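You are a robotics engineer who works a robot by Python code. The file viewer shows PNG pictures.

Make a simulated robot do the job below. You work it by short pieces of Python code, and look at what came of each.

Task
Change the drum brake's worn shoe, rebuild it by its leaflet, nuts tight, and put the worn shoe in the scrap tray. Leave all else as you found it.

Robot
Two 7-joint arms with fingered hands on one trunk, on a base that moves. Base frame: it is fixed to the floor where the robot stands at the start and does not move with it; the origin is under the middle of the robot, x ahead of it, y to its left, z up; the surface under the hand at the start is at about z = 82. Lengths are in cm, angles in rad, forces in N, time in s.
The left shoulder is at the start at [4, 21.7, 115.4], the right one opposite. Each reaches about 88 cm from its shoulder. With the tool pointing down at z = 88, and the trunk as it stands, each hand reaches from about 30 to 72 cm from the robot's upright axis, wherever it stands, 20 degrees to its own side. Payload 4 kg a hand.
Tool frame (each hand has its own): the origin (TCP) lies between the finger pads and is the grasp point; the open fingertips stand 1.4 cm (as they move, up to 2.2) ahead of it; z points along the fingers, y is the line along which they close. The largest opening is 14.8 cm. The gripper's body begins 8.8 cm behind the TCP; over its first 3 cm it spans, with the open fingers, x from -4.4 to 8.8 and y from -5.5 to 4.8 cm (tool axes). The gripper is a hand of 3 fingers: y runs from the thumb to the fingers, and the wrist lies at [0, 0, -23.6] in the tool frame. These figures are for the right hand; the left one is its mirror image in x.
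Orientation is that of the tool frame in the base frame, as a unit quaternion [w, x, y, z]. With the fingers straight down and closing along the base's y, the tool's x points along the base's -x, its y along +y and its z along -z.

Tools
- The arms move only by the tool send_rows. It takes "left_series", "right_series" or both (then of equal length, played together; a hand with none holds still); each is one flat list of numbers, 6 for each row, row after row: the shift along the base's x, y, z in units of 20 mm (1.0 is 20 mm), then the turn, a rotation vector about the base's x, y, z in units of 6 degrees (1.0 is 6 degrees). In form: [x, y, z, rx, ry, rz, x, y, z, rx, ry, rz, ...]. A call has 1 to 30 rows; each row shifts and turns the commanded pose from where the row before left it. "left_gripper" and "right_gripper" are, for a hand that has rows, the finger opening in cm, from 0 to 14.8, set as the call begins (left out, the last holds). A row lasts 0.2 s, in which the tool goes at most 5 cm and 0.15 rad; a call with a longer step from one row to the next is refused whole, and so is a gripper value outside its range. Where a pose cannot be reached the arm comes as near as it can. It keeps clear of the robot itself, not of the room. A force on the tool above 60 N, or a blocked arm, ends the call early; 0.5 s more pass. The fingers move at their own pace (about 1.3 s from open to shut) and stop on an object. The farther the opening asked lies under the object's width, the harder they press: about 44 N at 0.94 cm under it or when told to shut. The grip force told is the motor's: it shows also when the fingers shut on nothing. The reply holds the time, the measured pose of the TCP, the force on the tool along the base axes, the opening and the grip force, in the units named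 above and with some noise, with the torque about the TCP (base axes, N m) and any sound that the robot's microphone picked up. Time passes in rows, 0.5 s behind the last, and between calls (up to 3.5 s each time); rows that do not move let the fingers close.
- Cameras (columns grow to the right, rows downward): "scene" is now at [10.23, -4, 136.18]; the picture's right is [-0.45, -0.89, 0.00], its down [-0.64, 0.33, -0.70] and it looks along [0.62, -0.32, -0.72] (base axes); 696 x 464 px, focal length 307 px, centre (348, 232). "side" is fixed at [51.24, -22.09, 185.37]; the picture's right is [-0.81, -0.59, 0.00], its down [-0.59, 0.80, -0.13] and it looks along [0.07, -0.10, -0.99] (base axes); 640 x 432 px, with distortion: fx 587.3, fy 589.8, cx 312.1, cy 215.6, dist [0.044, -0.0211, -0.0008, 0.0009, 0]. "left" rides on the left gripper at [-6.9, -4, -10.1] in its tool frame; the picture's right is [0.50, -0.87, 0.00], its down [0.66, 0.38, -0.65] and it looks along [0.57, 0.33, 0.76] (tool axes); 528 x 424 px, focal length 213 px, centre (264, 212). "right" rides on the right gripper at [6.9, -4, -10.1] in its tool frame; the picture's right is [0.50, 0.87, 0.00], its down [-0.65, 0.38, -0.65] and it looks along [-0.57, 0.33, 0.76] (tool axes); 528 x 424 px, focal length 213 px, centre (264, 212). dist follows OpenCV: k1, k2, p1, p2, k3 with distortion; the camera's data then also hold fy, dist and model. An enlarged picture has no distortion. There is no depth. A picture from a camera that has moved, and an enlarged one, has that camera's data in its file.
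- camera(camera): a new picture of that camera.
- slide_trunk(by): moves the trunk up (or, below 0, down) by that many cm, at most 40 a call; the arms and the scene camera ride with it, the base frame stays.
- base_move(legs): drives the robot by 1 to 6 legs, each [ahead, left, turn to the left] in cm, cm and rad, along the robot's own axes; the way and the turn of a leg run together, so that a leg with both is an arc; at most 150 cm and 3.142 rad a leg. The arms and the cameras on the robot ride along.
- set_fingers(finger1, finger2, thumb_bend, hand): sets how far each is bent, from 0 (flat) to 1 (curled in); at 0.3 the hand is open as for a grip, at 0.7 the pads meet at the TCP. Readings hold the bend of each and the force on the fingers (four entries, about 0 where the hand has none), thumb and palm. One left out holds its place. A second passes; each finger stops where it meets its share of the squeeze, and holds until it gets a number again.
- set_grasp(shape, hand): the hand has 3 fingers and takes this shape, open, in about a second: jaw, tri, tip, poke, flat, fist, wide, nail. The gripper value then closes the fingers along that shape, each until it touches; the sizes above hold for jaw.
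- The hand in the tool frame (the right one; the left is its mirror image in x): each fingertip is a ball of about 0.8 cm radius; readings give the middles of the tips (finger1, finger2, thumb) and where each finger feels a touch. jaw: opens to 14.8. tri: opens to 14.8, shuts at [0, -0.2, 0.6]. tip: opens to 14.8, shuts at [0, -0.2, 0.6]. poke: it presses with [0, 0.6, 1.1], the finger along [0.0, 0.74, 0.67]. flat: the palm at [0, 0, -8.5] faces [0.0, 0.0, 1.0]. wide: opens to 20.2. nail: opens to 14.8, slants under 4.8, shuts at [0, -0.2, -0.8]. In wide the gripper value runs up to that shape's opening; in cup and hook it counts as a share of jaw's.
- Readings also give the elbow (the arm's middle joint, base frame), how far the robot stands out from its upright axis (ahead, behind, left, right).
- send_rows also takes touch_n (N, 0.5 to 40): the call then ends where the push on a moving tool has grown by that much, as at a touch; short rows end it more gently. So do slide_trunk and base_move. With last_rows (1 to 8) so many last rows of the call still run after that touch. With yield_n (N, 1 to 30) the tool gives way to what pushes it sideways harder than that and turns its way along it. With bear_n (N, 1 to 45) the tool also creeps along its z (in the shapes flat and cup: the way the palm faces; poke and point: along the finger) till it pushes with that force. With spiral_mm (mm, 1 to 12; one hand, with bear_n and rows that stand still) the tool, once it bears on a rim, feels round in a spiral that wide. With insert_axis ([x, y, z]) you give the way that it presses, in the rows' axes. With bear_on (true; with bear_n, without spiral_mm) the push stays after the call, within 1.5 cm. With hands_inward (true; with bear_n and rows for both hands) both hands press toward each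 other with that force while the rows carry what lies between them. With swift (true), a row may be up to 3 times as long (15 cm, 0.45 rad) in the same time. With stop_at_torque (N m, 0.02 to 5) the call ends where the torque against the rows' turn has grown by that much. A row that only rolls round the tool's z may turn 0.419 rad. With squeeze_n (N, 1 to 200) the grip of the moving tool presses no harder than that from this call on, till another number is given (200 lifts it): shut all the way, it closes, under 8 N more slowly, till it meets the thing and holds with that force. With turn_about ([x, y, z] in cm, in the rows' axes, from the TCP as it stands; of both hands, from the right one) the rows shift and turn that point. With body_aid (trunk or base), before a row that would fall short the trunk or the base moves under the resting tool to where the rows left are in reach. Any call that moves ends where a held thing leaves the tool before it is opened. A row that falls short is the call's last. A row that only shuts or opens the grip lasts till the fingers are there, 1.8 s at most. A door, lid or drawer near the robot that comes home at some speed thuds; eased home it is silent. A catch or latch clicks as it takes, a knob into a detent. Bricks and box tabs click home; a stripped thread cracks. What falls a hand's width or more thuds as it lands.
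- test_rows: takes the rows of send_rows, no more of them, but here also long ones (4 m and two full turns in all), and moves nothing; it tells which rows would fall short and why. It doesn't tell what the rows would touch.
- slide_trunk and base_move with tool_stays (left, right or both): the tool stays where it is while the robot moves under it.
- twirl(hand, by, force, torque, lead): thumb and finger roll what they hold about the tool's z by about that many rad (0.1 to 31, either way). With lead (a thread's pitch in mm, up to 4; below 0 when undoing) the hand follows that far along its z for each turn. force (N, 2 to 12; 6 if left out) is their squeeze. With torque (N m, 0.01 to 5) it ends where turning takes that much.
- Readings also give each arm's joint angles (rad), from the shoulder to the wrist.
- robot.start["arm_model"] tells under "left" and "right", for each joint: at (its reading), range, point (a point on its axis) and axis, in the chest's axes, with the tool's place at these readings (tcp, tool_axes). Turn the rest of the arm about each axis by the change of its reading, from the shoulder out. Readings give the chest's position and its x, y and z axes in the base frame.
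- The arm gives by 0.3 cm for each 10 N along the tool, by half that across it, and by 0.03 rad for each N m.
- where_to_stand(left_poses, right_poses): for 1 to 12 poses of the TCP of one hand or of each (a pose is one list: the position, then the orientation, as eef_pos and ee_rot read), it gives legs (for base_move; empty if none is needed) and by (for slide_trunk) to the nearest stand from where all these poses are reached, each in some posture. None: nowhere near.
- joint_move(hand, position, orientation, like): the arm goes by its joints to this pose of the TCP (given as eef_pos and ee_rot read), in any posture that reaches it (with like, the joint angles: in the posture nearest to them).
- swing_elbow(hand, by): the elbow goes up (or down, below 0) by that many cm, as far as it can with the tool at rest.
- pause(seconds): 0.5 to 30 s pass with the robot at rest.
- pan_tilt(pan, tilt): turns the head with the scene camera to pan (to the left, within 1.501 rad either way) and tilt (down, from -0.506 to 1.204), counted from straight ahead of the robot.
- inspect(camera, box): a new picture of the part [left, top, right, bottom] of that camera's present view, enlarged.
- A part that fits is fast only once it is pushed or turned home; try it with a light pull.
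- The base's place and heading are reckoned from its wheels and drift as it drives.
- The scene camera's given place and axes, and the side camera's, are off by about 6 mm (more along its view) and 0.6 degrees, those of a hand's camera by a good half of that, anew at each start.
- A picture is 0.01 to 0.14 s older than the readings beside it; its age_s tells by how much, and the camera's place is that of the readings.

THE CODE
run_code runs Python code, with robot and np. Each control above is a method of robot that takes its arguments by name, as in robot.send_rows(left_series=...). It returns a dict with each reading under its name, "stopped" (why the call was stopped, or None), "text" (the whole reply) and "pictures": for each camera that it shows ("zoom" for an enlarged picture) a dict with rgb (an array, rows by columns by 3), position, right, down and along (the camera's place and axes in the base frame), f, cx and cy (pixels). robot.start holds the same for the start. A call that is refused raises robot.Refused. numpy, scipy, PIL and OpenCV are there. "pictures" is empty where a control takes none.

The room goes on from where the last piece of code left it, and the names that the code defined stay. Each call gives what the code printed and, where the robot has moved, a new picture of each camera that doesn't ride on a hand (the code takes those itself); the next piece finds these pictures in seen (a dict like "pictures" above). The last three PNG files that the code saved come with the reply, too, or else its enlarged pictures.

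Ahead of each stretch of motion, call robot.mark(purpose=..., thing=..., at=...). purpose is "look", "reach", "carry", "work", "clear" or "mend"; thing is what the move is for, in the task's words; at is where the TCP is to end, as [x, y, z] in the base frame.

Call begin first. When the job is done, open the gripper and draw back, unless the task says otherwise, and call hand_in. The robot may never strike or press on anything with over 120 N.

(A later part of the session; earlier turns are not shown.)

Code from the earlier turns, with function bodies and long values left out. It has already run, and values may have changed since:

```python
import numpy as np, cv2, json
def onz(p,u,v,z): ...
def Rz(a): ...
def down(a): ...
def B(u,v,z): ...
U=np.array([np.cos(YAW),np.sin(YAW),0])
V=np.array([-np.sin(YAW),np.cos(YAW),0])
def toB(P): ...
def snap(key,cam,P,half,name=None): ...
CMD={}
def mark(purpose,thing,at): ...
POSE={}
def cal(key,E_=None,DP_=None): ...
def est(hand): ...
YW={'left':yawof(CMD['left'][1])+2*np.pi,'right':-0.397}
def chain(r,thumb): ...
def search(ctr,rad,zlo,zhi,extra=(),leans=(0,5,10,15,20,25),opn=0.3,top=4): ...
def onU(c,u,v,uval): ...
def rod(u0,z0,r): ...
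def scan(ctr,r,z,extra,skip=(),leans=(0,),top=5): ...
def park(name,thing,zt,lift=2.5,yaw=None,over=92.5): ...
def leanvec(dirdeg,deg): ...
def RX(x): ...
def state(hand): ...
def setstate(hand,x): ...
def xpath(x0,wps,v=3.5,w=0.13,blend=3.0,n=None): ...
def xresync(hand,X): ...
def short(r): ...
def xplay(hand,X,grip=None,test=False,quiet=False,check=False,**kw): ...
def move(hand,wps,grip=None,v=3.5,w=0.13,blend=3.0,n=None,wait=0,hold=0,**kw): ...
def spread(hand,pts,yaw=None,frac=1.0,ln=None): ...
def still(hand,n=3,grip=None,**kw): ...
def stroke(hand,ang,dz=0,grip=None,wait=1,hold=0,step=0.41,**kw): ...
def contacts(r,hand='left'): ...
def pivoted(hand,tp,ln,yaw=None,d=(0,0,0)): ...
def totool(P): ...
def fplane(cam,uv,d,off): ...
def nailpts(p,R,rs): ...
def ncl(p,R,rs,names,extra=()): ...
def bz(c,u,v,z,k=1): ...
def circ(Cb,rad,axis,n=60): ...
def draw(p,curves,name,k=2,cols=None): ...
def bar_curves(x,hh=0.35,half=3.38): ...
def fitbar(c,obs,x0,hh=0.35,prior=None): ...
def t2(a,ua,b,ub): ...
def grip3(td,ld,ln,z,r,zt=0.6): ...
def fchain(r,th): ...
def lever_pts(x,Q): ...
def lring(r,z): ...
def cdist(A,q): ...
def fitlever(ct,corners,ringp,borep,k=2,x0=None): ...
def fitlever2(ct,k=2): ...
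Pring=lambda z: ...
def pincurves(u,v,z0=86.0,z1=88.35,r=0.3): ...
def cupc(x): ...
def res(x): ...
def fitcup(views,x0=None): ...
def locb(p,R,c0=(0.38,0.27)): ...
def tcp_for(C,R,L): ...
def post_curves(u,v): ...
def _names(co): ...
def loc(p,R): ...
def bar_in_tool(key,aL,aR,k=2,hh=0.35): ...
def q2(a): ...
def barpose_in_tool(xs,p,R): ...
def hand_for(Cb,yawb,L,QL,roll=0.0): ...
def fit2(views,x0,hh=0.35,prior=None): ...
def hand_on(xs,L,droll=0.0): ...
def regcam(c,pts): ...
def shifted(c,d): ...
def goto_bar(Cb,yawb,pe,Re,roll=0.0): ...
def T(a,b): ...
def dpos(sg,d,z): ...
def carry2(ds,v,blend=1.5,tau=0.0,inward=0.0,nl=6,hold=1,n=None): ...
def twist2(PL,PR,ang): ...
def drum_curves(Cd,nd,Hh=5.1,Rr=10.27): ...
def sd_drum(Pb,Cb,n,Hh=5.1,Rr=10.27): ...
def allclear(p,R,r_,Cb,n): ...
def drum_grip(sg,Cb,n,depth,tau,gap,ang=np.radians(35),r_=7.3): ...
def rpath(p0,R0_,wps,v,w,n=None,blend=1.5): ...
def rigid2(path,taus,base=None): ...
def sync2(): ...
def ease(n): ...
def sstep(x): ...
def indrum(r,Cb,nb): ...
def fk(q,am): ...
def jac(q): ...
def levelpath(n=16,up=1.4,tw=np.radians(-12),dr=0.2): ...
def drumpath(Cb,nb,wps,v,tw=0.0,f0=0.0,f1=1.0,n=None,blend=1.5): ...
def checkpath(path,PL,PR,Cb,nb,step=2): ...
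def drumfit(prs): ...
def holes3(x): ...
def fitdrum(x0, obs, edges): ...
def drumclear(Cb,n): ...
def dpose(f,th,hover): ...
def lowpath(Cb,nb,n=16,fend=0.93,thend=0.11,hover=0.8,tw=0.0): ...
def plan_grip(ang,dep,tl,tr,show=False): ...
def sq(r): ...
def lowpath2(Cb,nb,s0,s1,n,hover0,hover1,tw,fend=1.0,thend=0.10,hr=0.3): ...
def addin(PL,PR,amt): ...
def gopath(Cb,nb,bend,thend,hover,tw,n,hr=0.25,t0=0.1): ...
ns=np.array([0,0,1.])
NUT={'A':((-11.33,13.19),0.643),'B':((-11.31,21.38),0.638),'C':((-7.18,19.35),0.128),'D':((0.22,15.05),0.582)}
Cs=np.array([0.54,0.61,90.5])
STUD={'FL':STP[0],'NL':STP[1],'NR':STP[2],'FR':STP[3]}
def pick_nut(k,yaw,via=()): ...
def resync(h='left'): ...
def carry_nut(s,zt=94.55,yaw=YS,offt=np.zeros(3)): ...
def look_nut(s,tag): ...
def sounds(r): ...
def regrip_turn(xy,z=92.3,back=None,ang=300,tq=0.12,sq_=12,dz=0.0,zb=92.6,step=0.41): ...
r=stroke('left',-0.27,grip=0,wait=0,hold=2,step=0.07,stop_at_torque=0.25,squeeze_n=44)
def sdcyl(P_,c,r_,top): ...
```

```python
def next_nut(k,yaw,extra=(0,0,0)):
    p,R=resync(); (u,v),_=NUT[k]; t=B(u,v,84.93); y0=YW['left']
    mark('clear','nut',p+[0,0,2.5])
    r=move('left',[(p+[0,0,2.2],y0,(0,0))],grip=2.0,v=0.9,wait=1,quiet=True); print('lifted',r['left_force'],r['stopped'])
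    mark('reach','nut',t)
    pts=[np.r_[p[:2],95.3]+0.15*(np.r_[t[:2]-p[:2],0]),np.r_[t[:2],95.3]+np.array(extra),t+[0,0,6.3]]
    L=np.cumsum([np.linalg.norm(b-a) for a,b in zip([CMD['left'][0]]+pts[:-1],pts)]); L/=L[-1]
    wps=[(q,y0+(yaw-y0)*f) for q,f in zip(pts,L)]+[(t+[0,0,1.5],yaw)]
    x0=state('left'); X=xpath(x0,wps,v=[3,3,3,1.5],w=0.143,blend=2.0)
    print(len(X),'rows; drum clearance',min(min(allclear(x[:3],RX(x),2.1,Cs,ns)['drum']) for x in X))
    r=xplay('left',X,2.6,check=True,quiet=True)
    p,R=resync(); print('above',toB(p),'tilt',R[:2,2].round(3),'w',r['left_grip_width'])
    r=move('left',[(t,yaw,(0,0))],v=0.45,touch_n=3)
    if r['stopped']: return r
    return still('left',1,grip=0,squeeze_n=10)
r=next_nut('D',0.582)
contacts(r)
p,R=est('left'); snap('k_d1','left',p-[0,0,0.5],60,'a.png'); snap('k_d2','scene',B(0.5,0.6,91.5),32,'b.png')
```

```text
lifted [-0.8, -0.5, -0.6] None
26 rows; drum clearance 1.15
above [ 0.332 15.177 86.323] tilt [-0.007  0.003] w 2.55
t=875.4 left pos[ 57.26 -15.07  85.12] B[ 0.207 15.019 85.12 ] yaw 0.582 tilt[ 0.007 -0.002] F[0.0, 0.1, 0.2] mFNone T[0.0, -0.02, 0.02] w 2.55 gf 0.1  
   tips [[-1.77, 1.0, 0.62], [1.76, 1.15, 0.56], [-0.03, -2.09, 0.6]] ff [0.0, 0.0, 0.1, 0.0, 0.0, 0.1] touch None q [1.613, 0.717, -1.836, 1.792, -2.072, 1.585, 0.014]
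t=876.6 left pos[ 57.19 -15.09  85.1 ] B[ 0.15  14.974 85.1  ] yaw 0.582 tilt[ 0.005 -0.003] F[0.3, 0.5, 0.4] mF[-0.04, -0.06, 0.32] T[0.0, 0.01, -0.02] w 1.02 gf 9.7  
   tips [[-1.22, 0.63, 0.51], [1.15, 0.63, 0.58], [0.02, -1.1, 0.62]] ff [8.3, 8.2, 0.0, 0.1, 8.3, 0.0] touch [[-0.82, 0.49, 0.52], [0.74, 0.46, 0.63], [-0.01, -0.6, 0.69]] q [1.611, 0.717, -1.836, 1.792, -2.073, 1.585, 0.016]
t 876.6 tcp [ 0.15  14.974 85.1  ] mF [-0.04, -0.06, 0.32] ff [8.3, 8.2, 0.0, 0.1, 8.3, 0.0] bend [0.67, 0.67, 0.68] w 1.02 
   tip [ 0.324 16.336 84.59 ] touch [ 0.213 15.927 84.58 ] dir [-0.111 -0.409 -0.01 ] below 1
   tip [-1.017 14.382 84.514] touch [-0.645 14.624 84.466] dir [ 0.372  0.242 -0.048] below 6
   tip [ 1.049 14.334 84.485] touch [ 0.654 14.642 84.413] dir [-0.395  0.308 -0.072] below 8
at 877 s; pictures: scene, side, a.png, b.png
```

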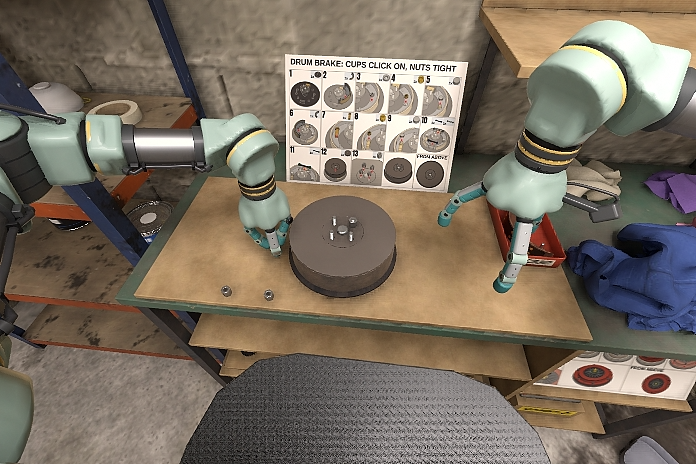

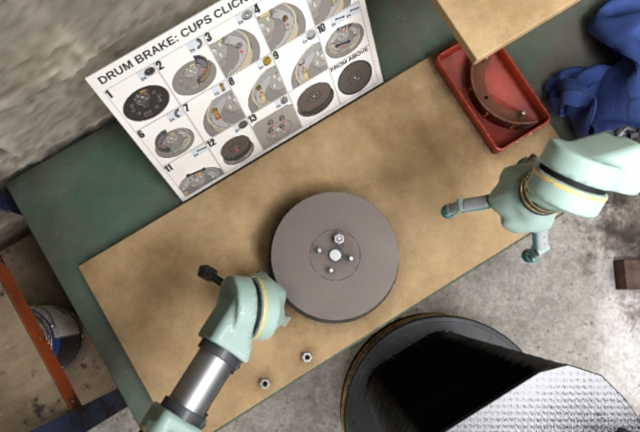

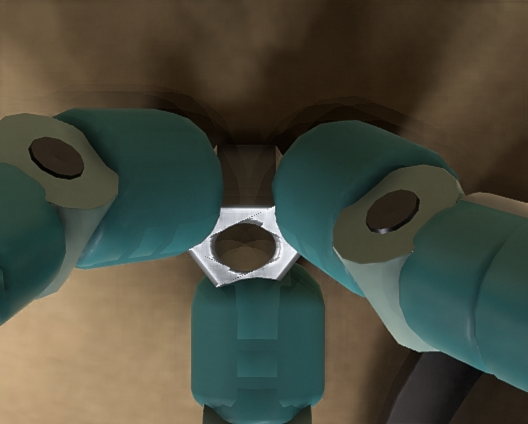

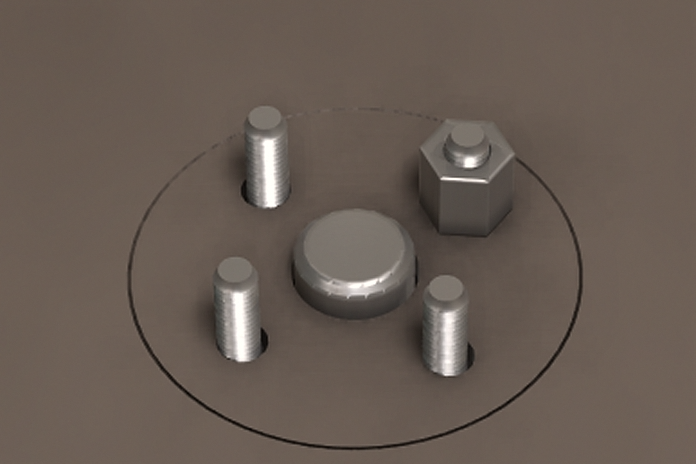

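```python
def carry_nut(s,yaw,zt=94.35,offt=np.zeros(3),zup=91.3):
    p,R=resync(); y0=YW['left']; t=B(STUD[s][0]+0.05,STUD[s][1]-0.04,zt); o=down(yaw)@offt; t=t-np.r_[o[:2],0]
    mark('carry','nut',t)
    d=(t-p); d[2]=0; d/=np.linalg.norm(d)
    pts=[np.r_[p[:2],zup],np.r_[p[:2],95.2]+1.0*d,t+[0,0,1.3]-1.5*d,t+[0,0,0.5]]
    L=np.r_[0,np.cumsum([np.linalg.norm(b-a) for a,b in zip(pts[:-1],pts[1:])])]; L/=L[-1]
    wps=[(q,y0+(yaw-y0)*f,(0,0)) for q,f in zip(pts,L)]+[(t,yaw)]
    X=xpath(state('left'),wps,v=[1.9,3,3,2,0.6],w=0.146,blend=1.5)
    print(len(X),'rows; drum clearance',min(min(allclear(x[:3],RX(x),1.35,Cs,ns)['drum']) for x in X))
    return xplay('left',X,check=True)
r=carry_nut('NL',3.78,offt=np.array([-0.02,0.08,0]))
p,R=look_nut('NL','k_q1')
```

```text
29 rows; drum clearance 1.21
t=882.7 left pos[ 51.11 -26.31  94.45] B[-1.246  2.289 94.45 ] yaw -2.501 tilt[0. 0.] F[0.4, -0.8, -0.3] mFNone T[0.0, 0.06, 0.01] w 1.02 gf 10.0  
   tips [[-1.22, 0.63, 0.51], [1.15, 0.63, 0.58], [0.02, -1.1, 0.62]] ff [8.8, 8.7, 0.0, 0.1, 8.9, 0.0] touch [[-0.82, 0.52, 0.52], [0.68, 0.41, 0.62], [-0.03, -0.63, 0.53]] q [1.401, 0.415, -1.22, 1.78, -2.578, 2.389, 3.028]
tcp [-1.205  2.383 94.398] tilt [-0.001 -0.001] stud [-1.27  2.46 92.4 ]
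l stud top px [532. 411.]
s stud top px [694. 543.]
at 883 s; pictures: scene, side, a.png, b.png
```

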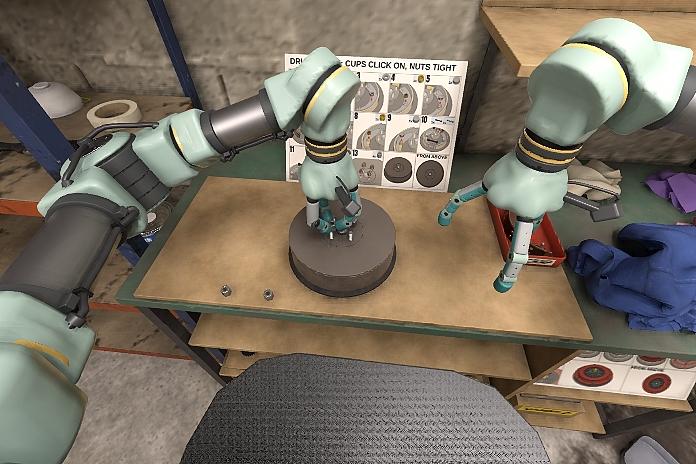

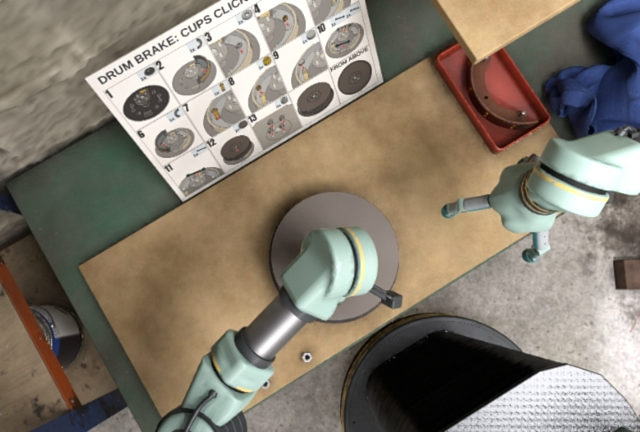

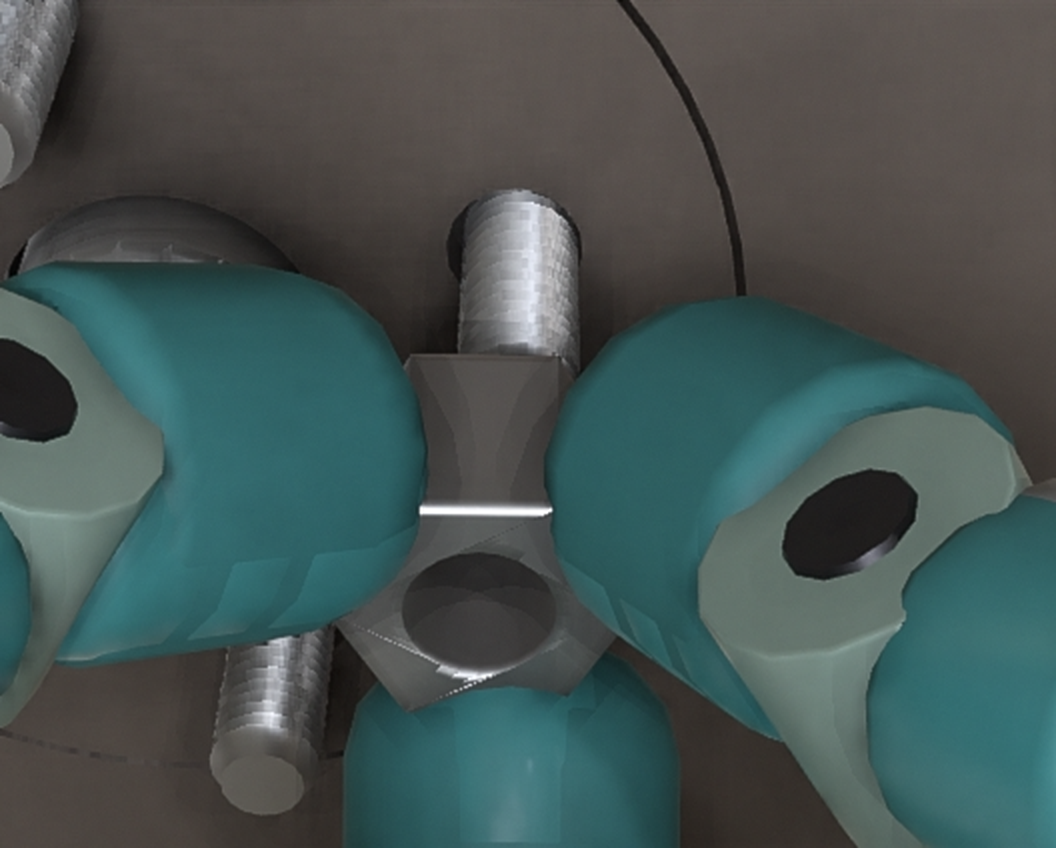

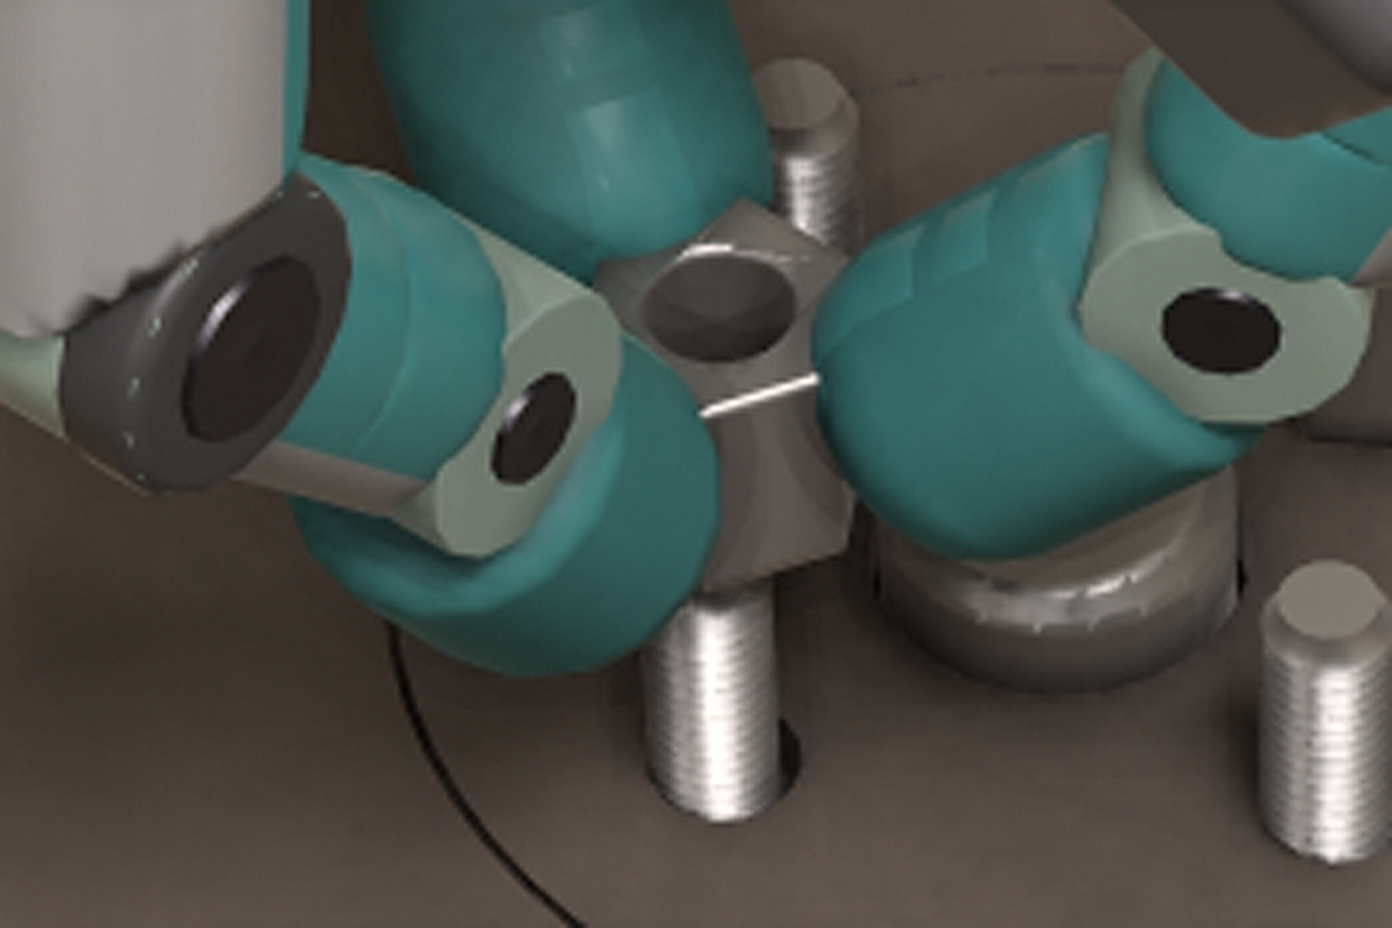

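```python
def offs(tag,nl,ns_,fl,fs):
    hl=cal(tag+'l'); hs=cal(tag+'s')
    xn,e1=t2(hl,q2(nl),hs,q2(ns_)); xb,e3=t2(hl,q2(fl),hs,q2(fs)); print('nut top',xn,e1,'stud foot',xb,e3,'diff',(xb-xn).round(2))
    # second estimate from the heights: nut top is 1.45 + gap over the stud's foot
    p=POSE[tag+'l'][1]; dz=4.17+(p[2]-94.592)
    for c,a,b in ((hl,nl,fl),(hs,ns_,fs)): print('  by height',(toB(onz(c,*q2(b),90.6))-toB(onz(c,*q2(a),90.6+dz))).round(2))
    return xb-xn
offs('k_p1',(508,654),(712,285),(513,263),(705,762))
d=offs('k_q1',(479,614),(720,305),(520,237),(714,774))
```

```text
nut top [ 2.79 -1.17 94.29] [0.05, 0.05] stud foot [ 2.72 -1.19 90.12] [0.0, 0.0] diff [-0.07 -0.02 -4.17]
  by height [-0.01 -0.02 -4.17]
  by height [ 0.03  0.01 -4.17]
nut top [-0.99  2.28 94.18] [0.02, 0.02] stud foot [-1.15  2.43 90.16] [0.03, 0.03] diff [-0.16  0.15 -4.02]
  by height [-0.13  0.14 -3.98]
  by height [-0.12  0.19 -3.98]
at 883 s; pictures: none, as the robot has not moved
```

```python
def set_nut(du,dv,down_=2.1):
    p0=CMD['left'][0]; c1=p0+du*U+dv*V
    mark('carry','nut',c1+[0,0,-down_])
    r=move('left',[(c1+[0,0,-0.15],None),(c1+[0,0,-down_],None)],v=[0.15,0.3],blend=0.05,touch_n=3)
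    return r
r=set_nut(-0.17,0.17)
p,R=look_nut('NL','k_q2')
```

```text
t=885.4 left pos[ 51.09 -26.03  92.48] B[-1.37   2.541 92.48 ] yaw -2.501 tilt[0. 0.] F[0.2, -0.8, 0.8] mFNone T[0.0, 0.01, 0.02] w 1.14 gf 10.0 STOP: stopped in row 11 (left hand): the force on the tool changed by as much as was asked; the commanded pose now l 
   tips [[-1.22, 0.63, 0.51], [1.12, 0.6, 0.49], [0.02, -1.1, 0.62]] ff [9.8, 9.2, 0.0, 0.1, 8.4, 0.1] touch [[-0.79, 0.4, 0.46], [0.76, 0.33, 0.48], [0.03, -0.57, 0.6]] q [1.356, 0.422, -1.223, 1.791, -2.601, 2.365, 3.037]
tcp [-1.317  2.548 92.478] tilt [-0.001 -0.   ] stud [-1.27  2.46 92.4 ]
l stud top px [516. 399.]
s stud top px [721. 544.]
at 885 s; pictures: scene, side, a.png, b.png
```

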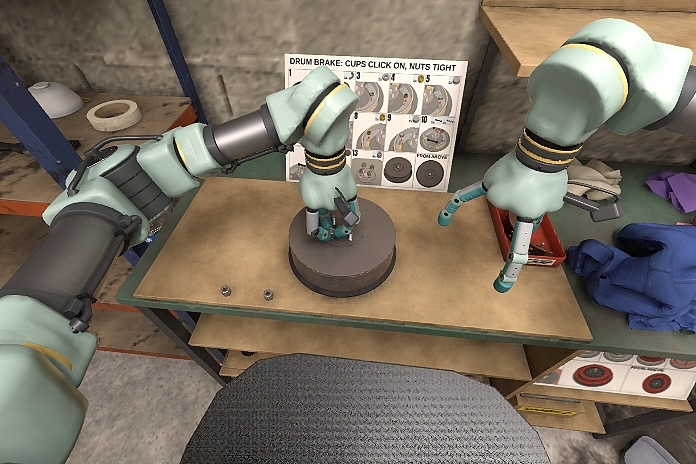

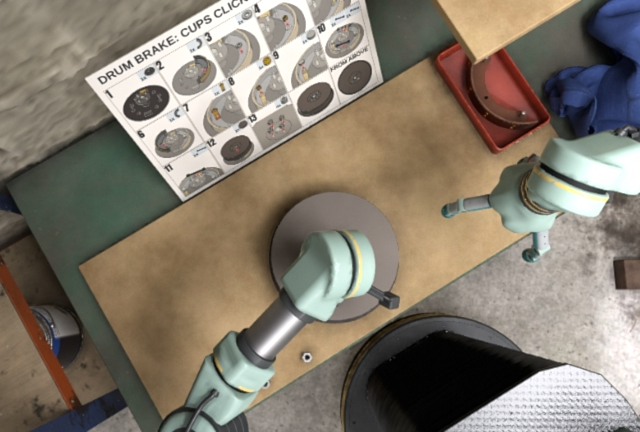

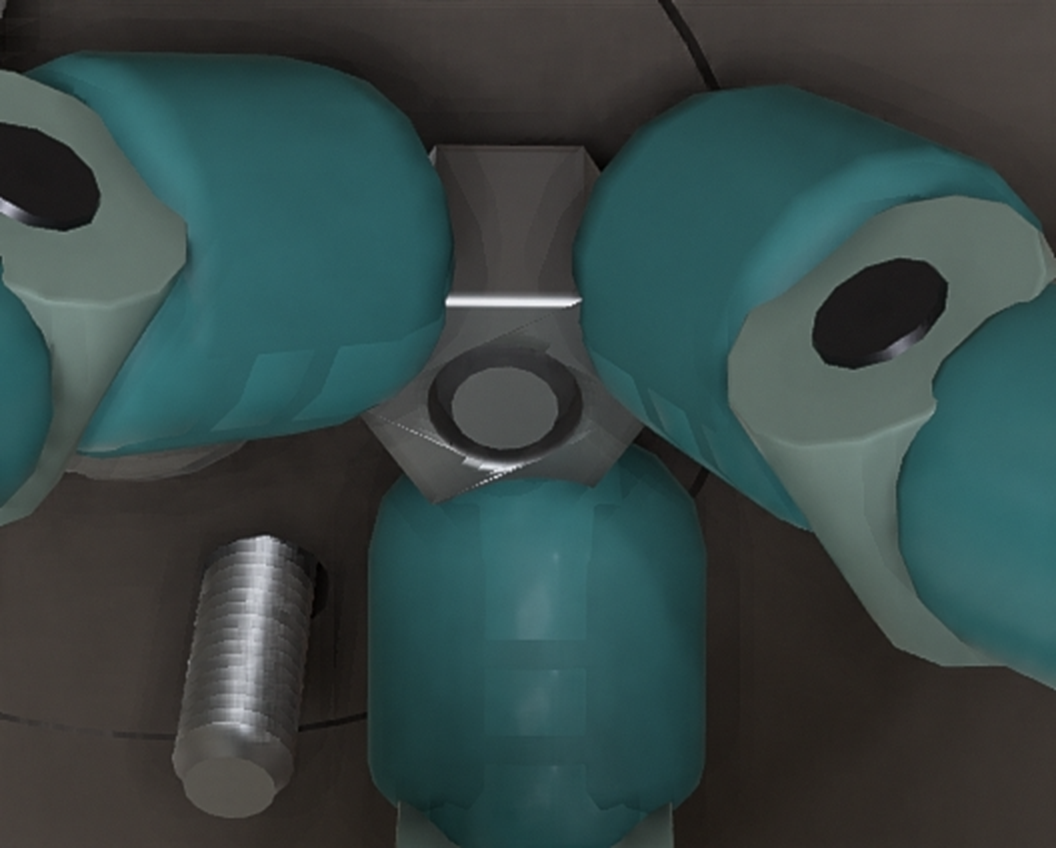

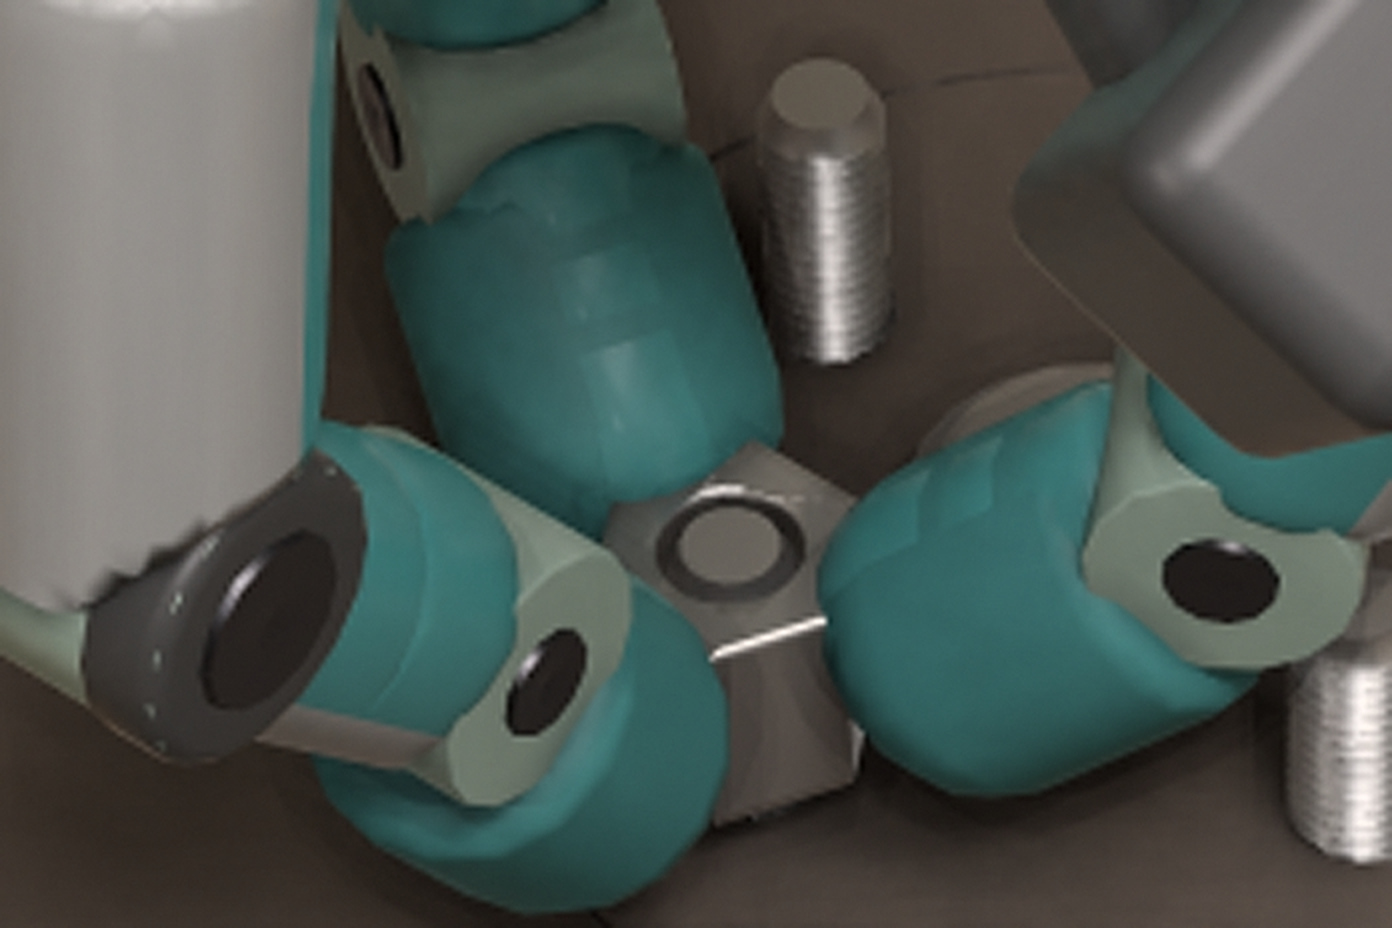

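```python
def first_stroke(xy,z,ang=300):
    x=state('left'); n=int(np.ceil(np.radians(ang)/0.41)); d=np.r_[xy[0]-x[0],xy[1]-x[1],z-x[2],-np.radians(ang),0,0]
    r=xplay('left',[x+d*(i+1)/n for i in range(n)],stop_at_torque=0.15); print(sounds(r)); return r
XY=B(STUD['NL'][0]+0.0,STUD['NL'][1]+0.0,0)[:2]
print(toB(CMD['left'][0]),YW['left'])
mark('work','nut',np.r_[XY,92.25])
r=first_stroke(XY,92.25)
for z in (92.3,92.25):
    if r['stopped']: break
    r=regrip_turn(XY,z=z,back=np.radians(300),tq=0.15,zb=92.8)
p,R=look_nut('NL','k_q3')
```

```text
[-1.448  2.649 92.479] 3.78
t=888.7 left pos[ 51.02 -26.16  92.39] B[-1.386  2.394 92.39 ] yaw -1.460 tilt[0.006 0.   ] F[-2.8, 0.6, 1.0] mFNone T[0.0, 0.09, 0.04] w 1.1 gf 9.6  
   tips [[-1.18, 0.56, 0.52], [1.23, 0.58, 0.5], [-0.03, -1.23, 0.55]] ff [8.4, 8.2, 0.0, 0.1, 10.8, 0.0] touch [[-0.69, 0.29, 0.47], [0.74, 0.27, 0.48], [-0.03, -0.74, 0.49]] q [1.808, 0.422, -1.881, 1.787, -1.874, 1.576, -1.789]
[]
back at [-1.245  2.508 92.429] yaw 3.78 F [0.4, 0.7, 2.0] ff [1.8, 0.0, 0.1, 0.0, 0.1, 0.0]
t=896.2 left pos[ 51.24 -26.18  92.21] B[-1.175  2.458 92.21 ] yaw -1.455 tilt[0.008 0.   ] F[0.1, 0.6, -0.2] mFNone T[0.01, 0.02, 0.01] w 0.89 gf 8.2  
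   tips [[-1.07, 0.62, 0.62], [1.08, 0.64, 0.64], [-0.04, -1.41, 0.59]] ff [10.8, 7.8, 0.0, 0.0, 8.2, 0.1] touch [[-0.94, 0.23, 0.69], [0.58, 0.26, 0.6], [0.0, -0.83, 0.61]] q [1.81, 0.422, -1.887, 1.787, -1.876, 1.571, -1.778]
[] yaw -1.46 turned 300
back at [-1.134  2.521 92.401] yaw 3.78 F [0.6, 0.1, 1.4] ff [1.4, 0.1, 0.1, 0.0, 0.0, 0.0]
t=904.0 left pos[ 51.22 -26.23  92.08] B[-1.174  2.405 92.08 ] yaw -1.455 tilt[0.006 0.   ] F[-0.4, 2.0, -0.7] mFNone T[0.02, -0.03, 0.04] w 1.06 gf 12.0  
   tips [[-1.04, 0.7, 0.65], [1.11, 0.6, 0.55], [0.0, -1.36, 0.64]] ff [13.3, 11.1, 0.1, 0.0, 11.7, 0.0] touch [[-0.89, 0.39, 0.68], [0.75, 0.39, 0.56], [-0.01, -0.86, 0.62]] q [1.808, 0.421, -1.883, 1.785, -1.876, 1.574, -1.78]
[] yaw -1.46 turned 300
tcp [-1.141  2.468 92.145] tilt [0.006 0.001] stud [-1.27  2.46 92.4 ]
l stud top px [512. 414.]
s stud top px [699. 562.]
at 904 s; pictures: scene, side, a.png, b.png
```

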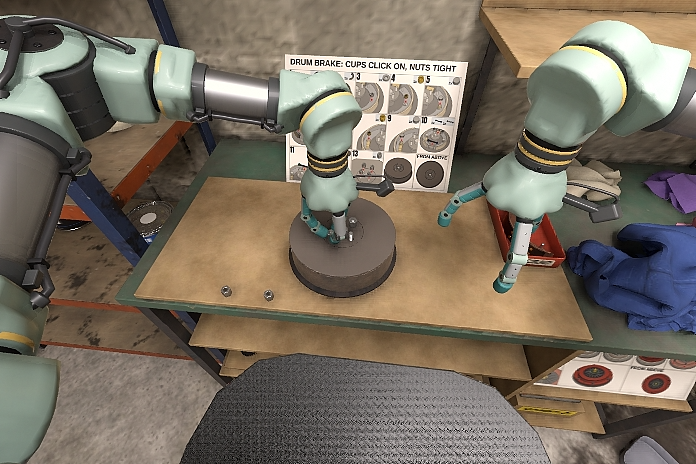

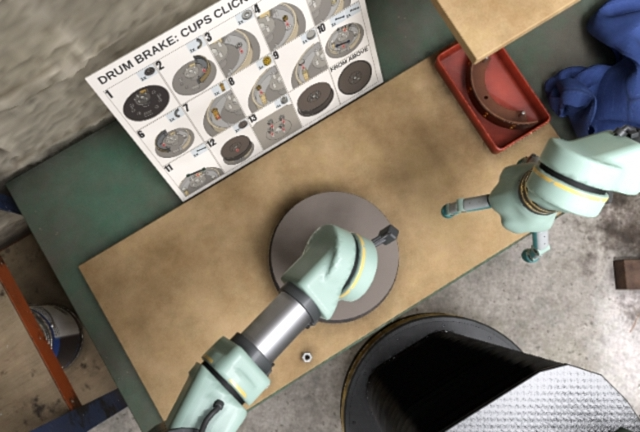

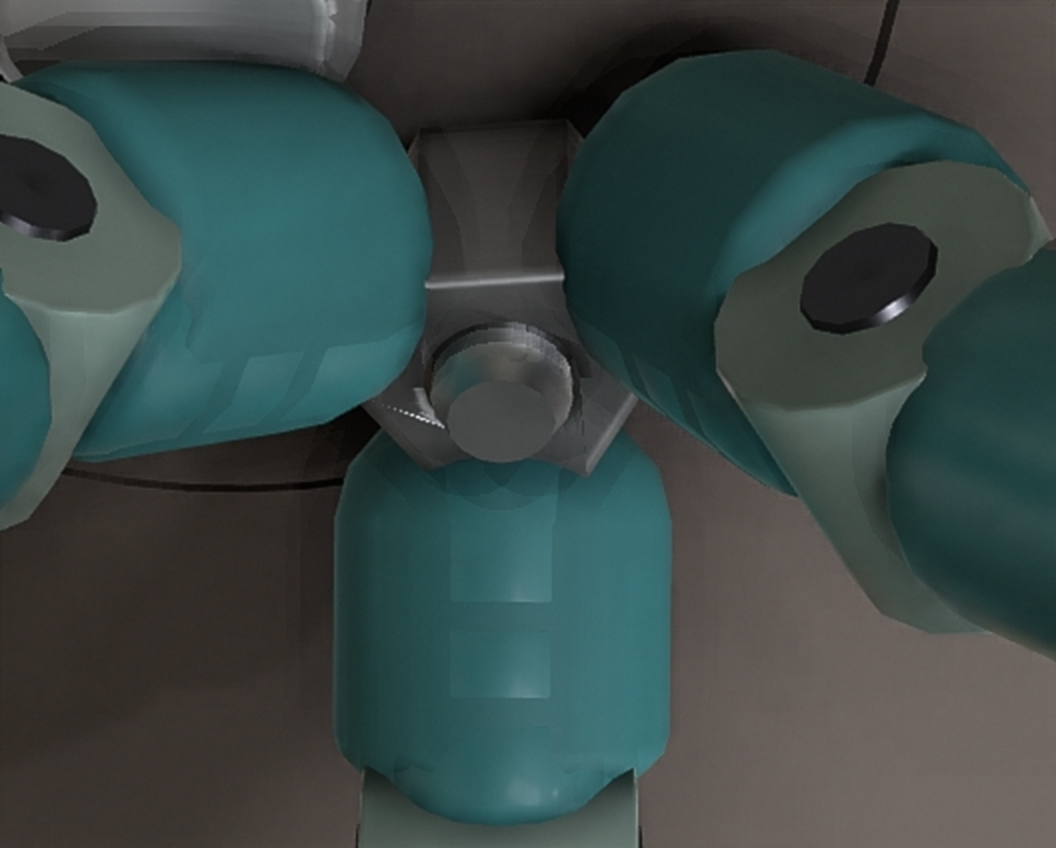

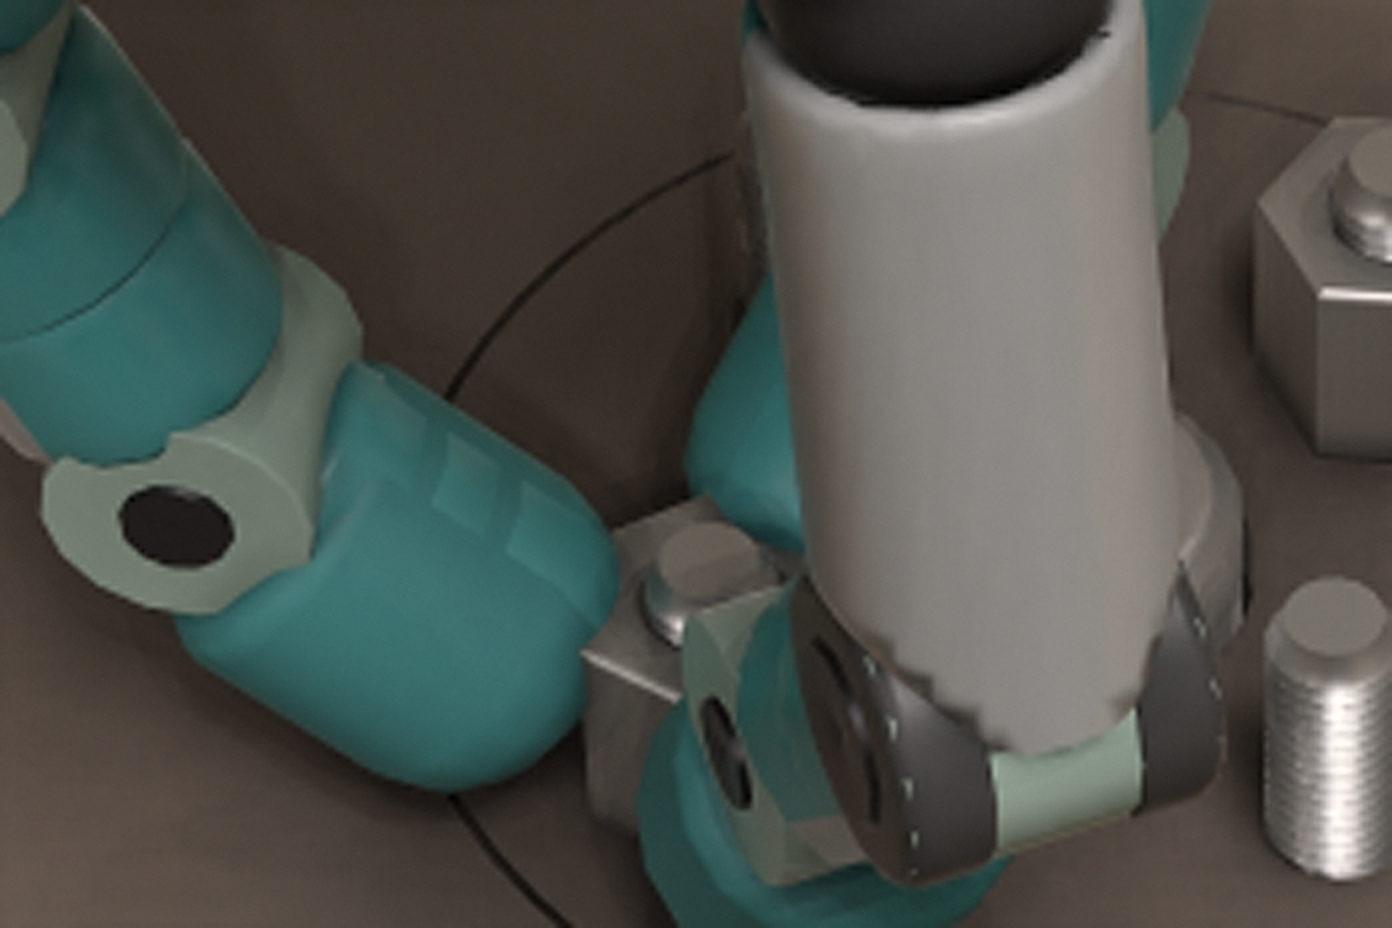

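```python
mark('work','nut',np.r_[XY,92.15])
r=regrip_turn(XY,z=92.15,back=np.radians(300),ang=310,tq=0.12,sq_=15,zb=92.75,step=0.3)
p,R=look_nut('NL','k_q4')
```

```text
back at [-1.181  2.562 92.246] yaw 3.78 F [-0.5, 1.6, 1.6] ff [2.2, 0.0, 0.0, 0.1, 0.0, 0.0]
resync to measured 0.22
t=912.5 left pos[ 51.05 -26.02  92.09] B[-1.411  2.535 92.09 ] yaw -0.898 tilt[0.001 0.006] F[-4.1, 4.1, 0.0] mFNone T[0.0, 0.02, 0.02] w 1.07 gf 15.1 STOP: stopped in row 19 (left hand): the torque grew by the amount asked; the commanded pose is now the measured one 
   tips [[-1.13, 0.9, 0.59], [0.99, 0.43, 0.54], [0.01, -1.24, 0.6]] ff [18.3, 12.9, 0.0, 0.0, 15.5, 0.0] touch [[-0.77, 0.55, 0.64], [0.53, 0.38, 0.5], [-0.19, -0.99, 0.64]] q [1.78, 0.428, -1.84, 1.782, -1.911, 1.628, -1.246]
[] yaw -0.89 turned 268
tcp [-1.386  2.579 92.116] tilt [0.001 0.006] stud [-1.27  2.46 92.4 ]
l stud top px [504. 396.]
s stud top px [707. 558.]
at 913 s; pictures: scene, side, a.png, b.png
```

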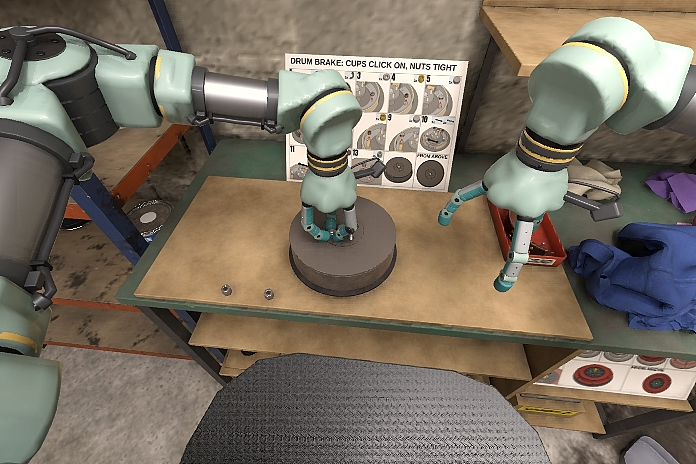

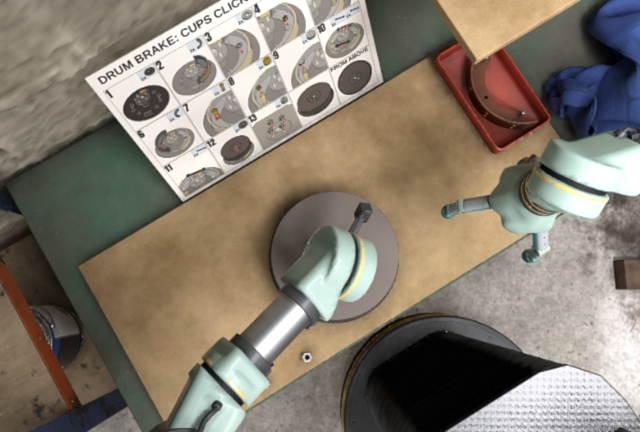

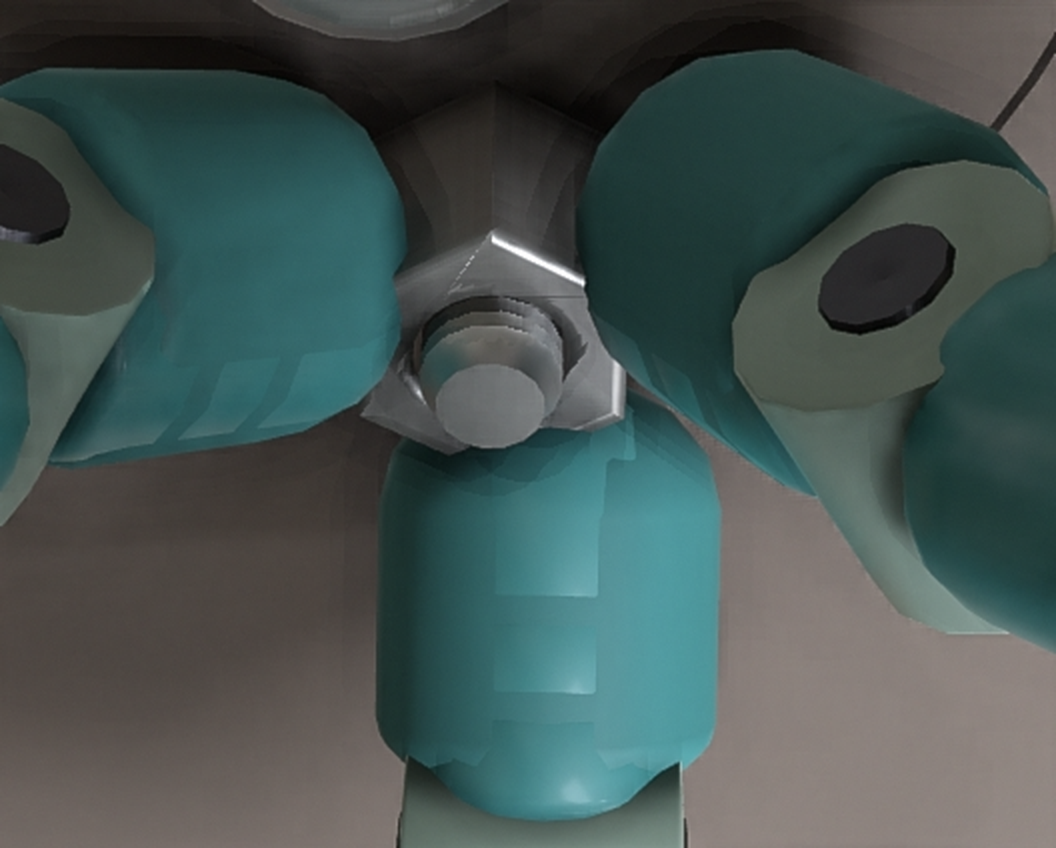

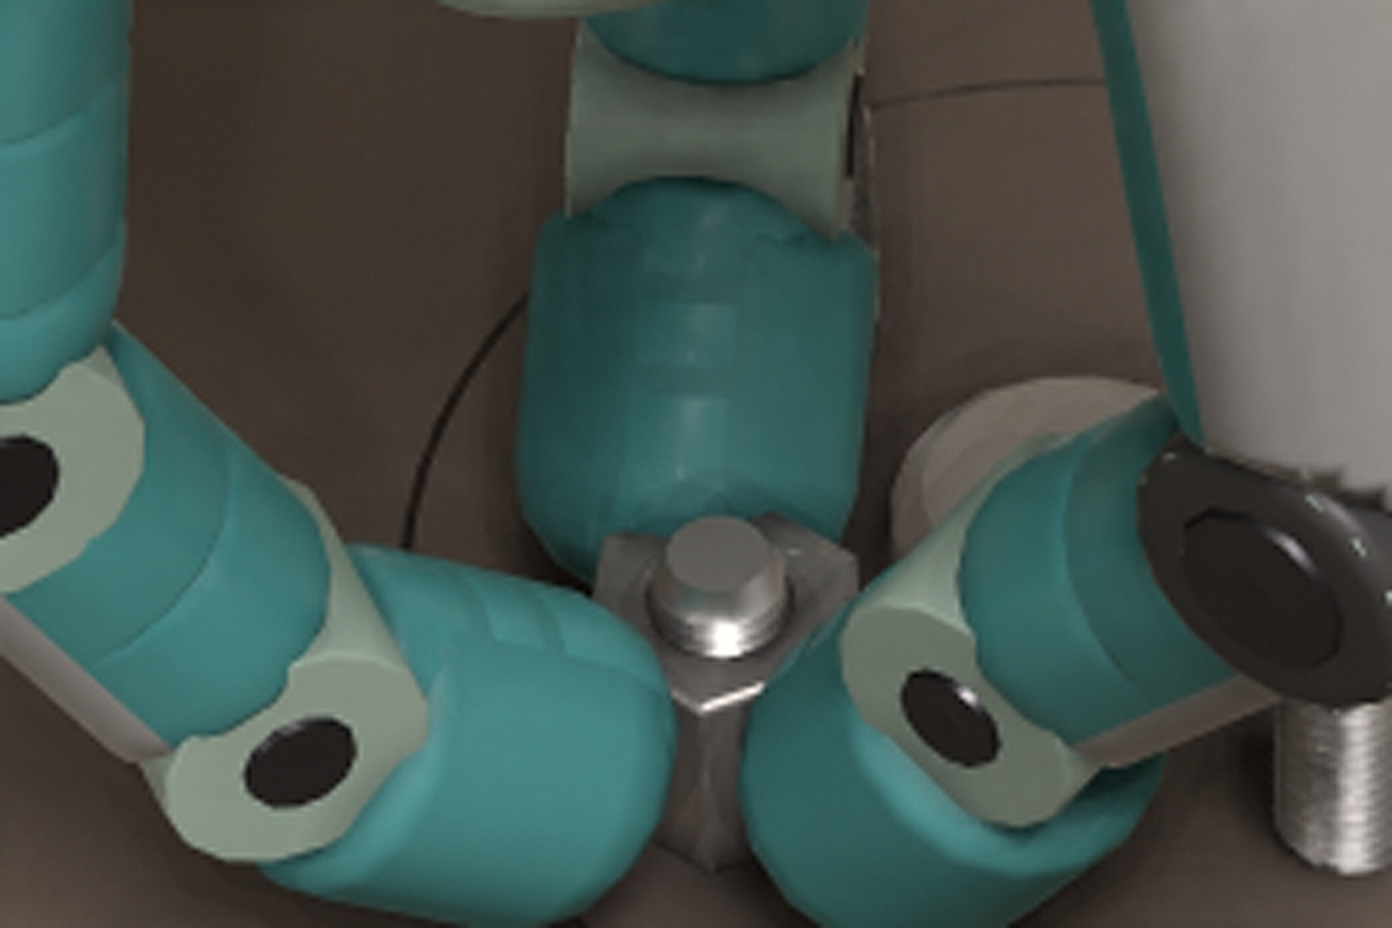

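```python
def nutyaw(tag,vpx,cpx):
    """yaw (mod 60 deg) at which the tips face the flats, from one vertex and the centre of the top face in the hand picture"""
    c=cal(tag+'l'); a=onz(c,*q2(vpx),91.8)-onz(c,*q2(cpx),91.8); return (np.arctan2(a[1],a[0])+np.pi/6+np.pi/2)%(np.pi/3)
print('flats at yaw',nutyaw('k_q4',(493,232),(492,357))-np.pi/3)
def tighten(xy,yaw,z=92.08,ang=0.78,tq=0.46,openw=1.7,regrip=True):
    x=state('left')
    if regrip:
        n=max(2,int(np.ceil(abs(yaw-x[3])/0.14))); X=[x]+[x+(np.r_[xy[0],xy[1],z,yaw,0,0]-x)*(i+1)/n for i in range(n)]
        r=xplay('left',X,openw,quiet=True); p,R=est('left'); print('back at',toB(p),'F',r['left_force'],'ff',r['left_finger forces'])
    y0=YW['left']
    r=stroke('left',-ang,grip=0,wait=1,hold=1,step=0.08,stop_at_torque=tq,squeeze_n=44); print(sounds(r),'turned',round(np.degrees(y0-YW['left'])))
    return r
mark('work','nut',np.r_[XY,92.05])
r=tighten(XY,-0.39)
p,R=look_nut('NL','k_q5')
```

```text
flats at yaw -0.3843930950622022
back at [-0.925  2.475 92.042] F [-1.2, 2.2, -0.4] ff [0.0, 2.6, 0.1, 0.1, 0.0, 0.1]
t=918.2 left pos[ 51.28 -26.92  91.96] B[-0.858  1.788 91.96 ] yaw -1.159 tilt[ 0.007 -0.004] F[2.8, -11.4, -0.5] mFNone T[-0.03, -0.03, 0.11] w 1.04 gf 44.0  
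   tips [[0.1, 1.15, 0.24], [1.72, -0.26, 0.46], [0.02, -0.86, 0.34]] ff [40.9, 43.5, 0.1, 0.0, 57.7, 0.0] touch [[0.27, 0.83, 0.4], [1.32, -0.19, 0.54], [0.3, -0.55, 0.24]] q [1.792, 0.421, -1.862, 1.778, -1.892, 1.587, -1.492]
[] turned 45
tcp [-0.802  1.834 91.934] tilt [ 0.006 -0.005] stud [-1.27  2.46 92.4 ]
l stud top px [494. 386.]
s stud top px [696. 543.]
at 918 s; pictures: scene, side, a.png, b.png
```

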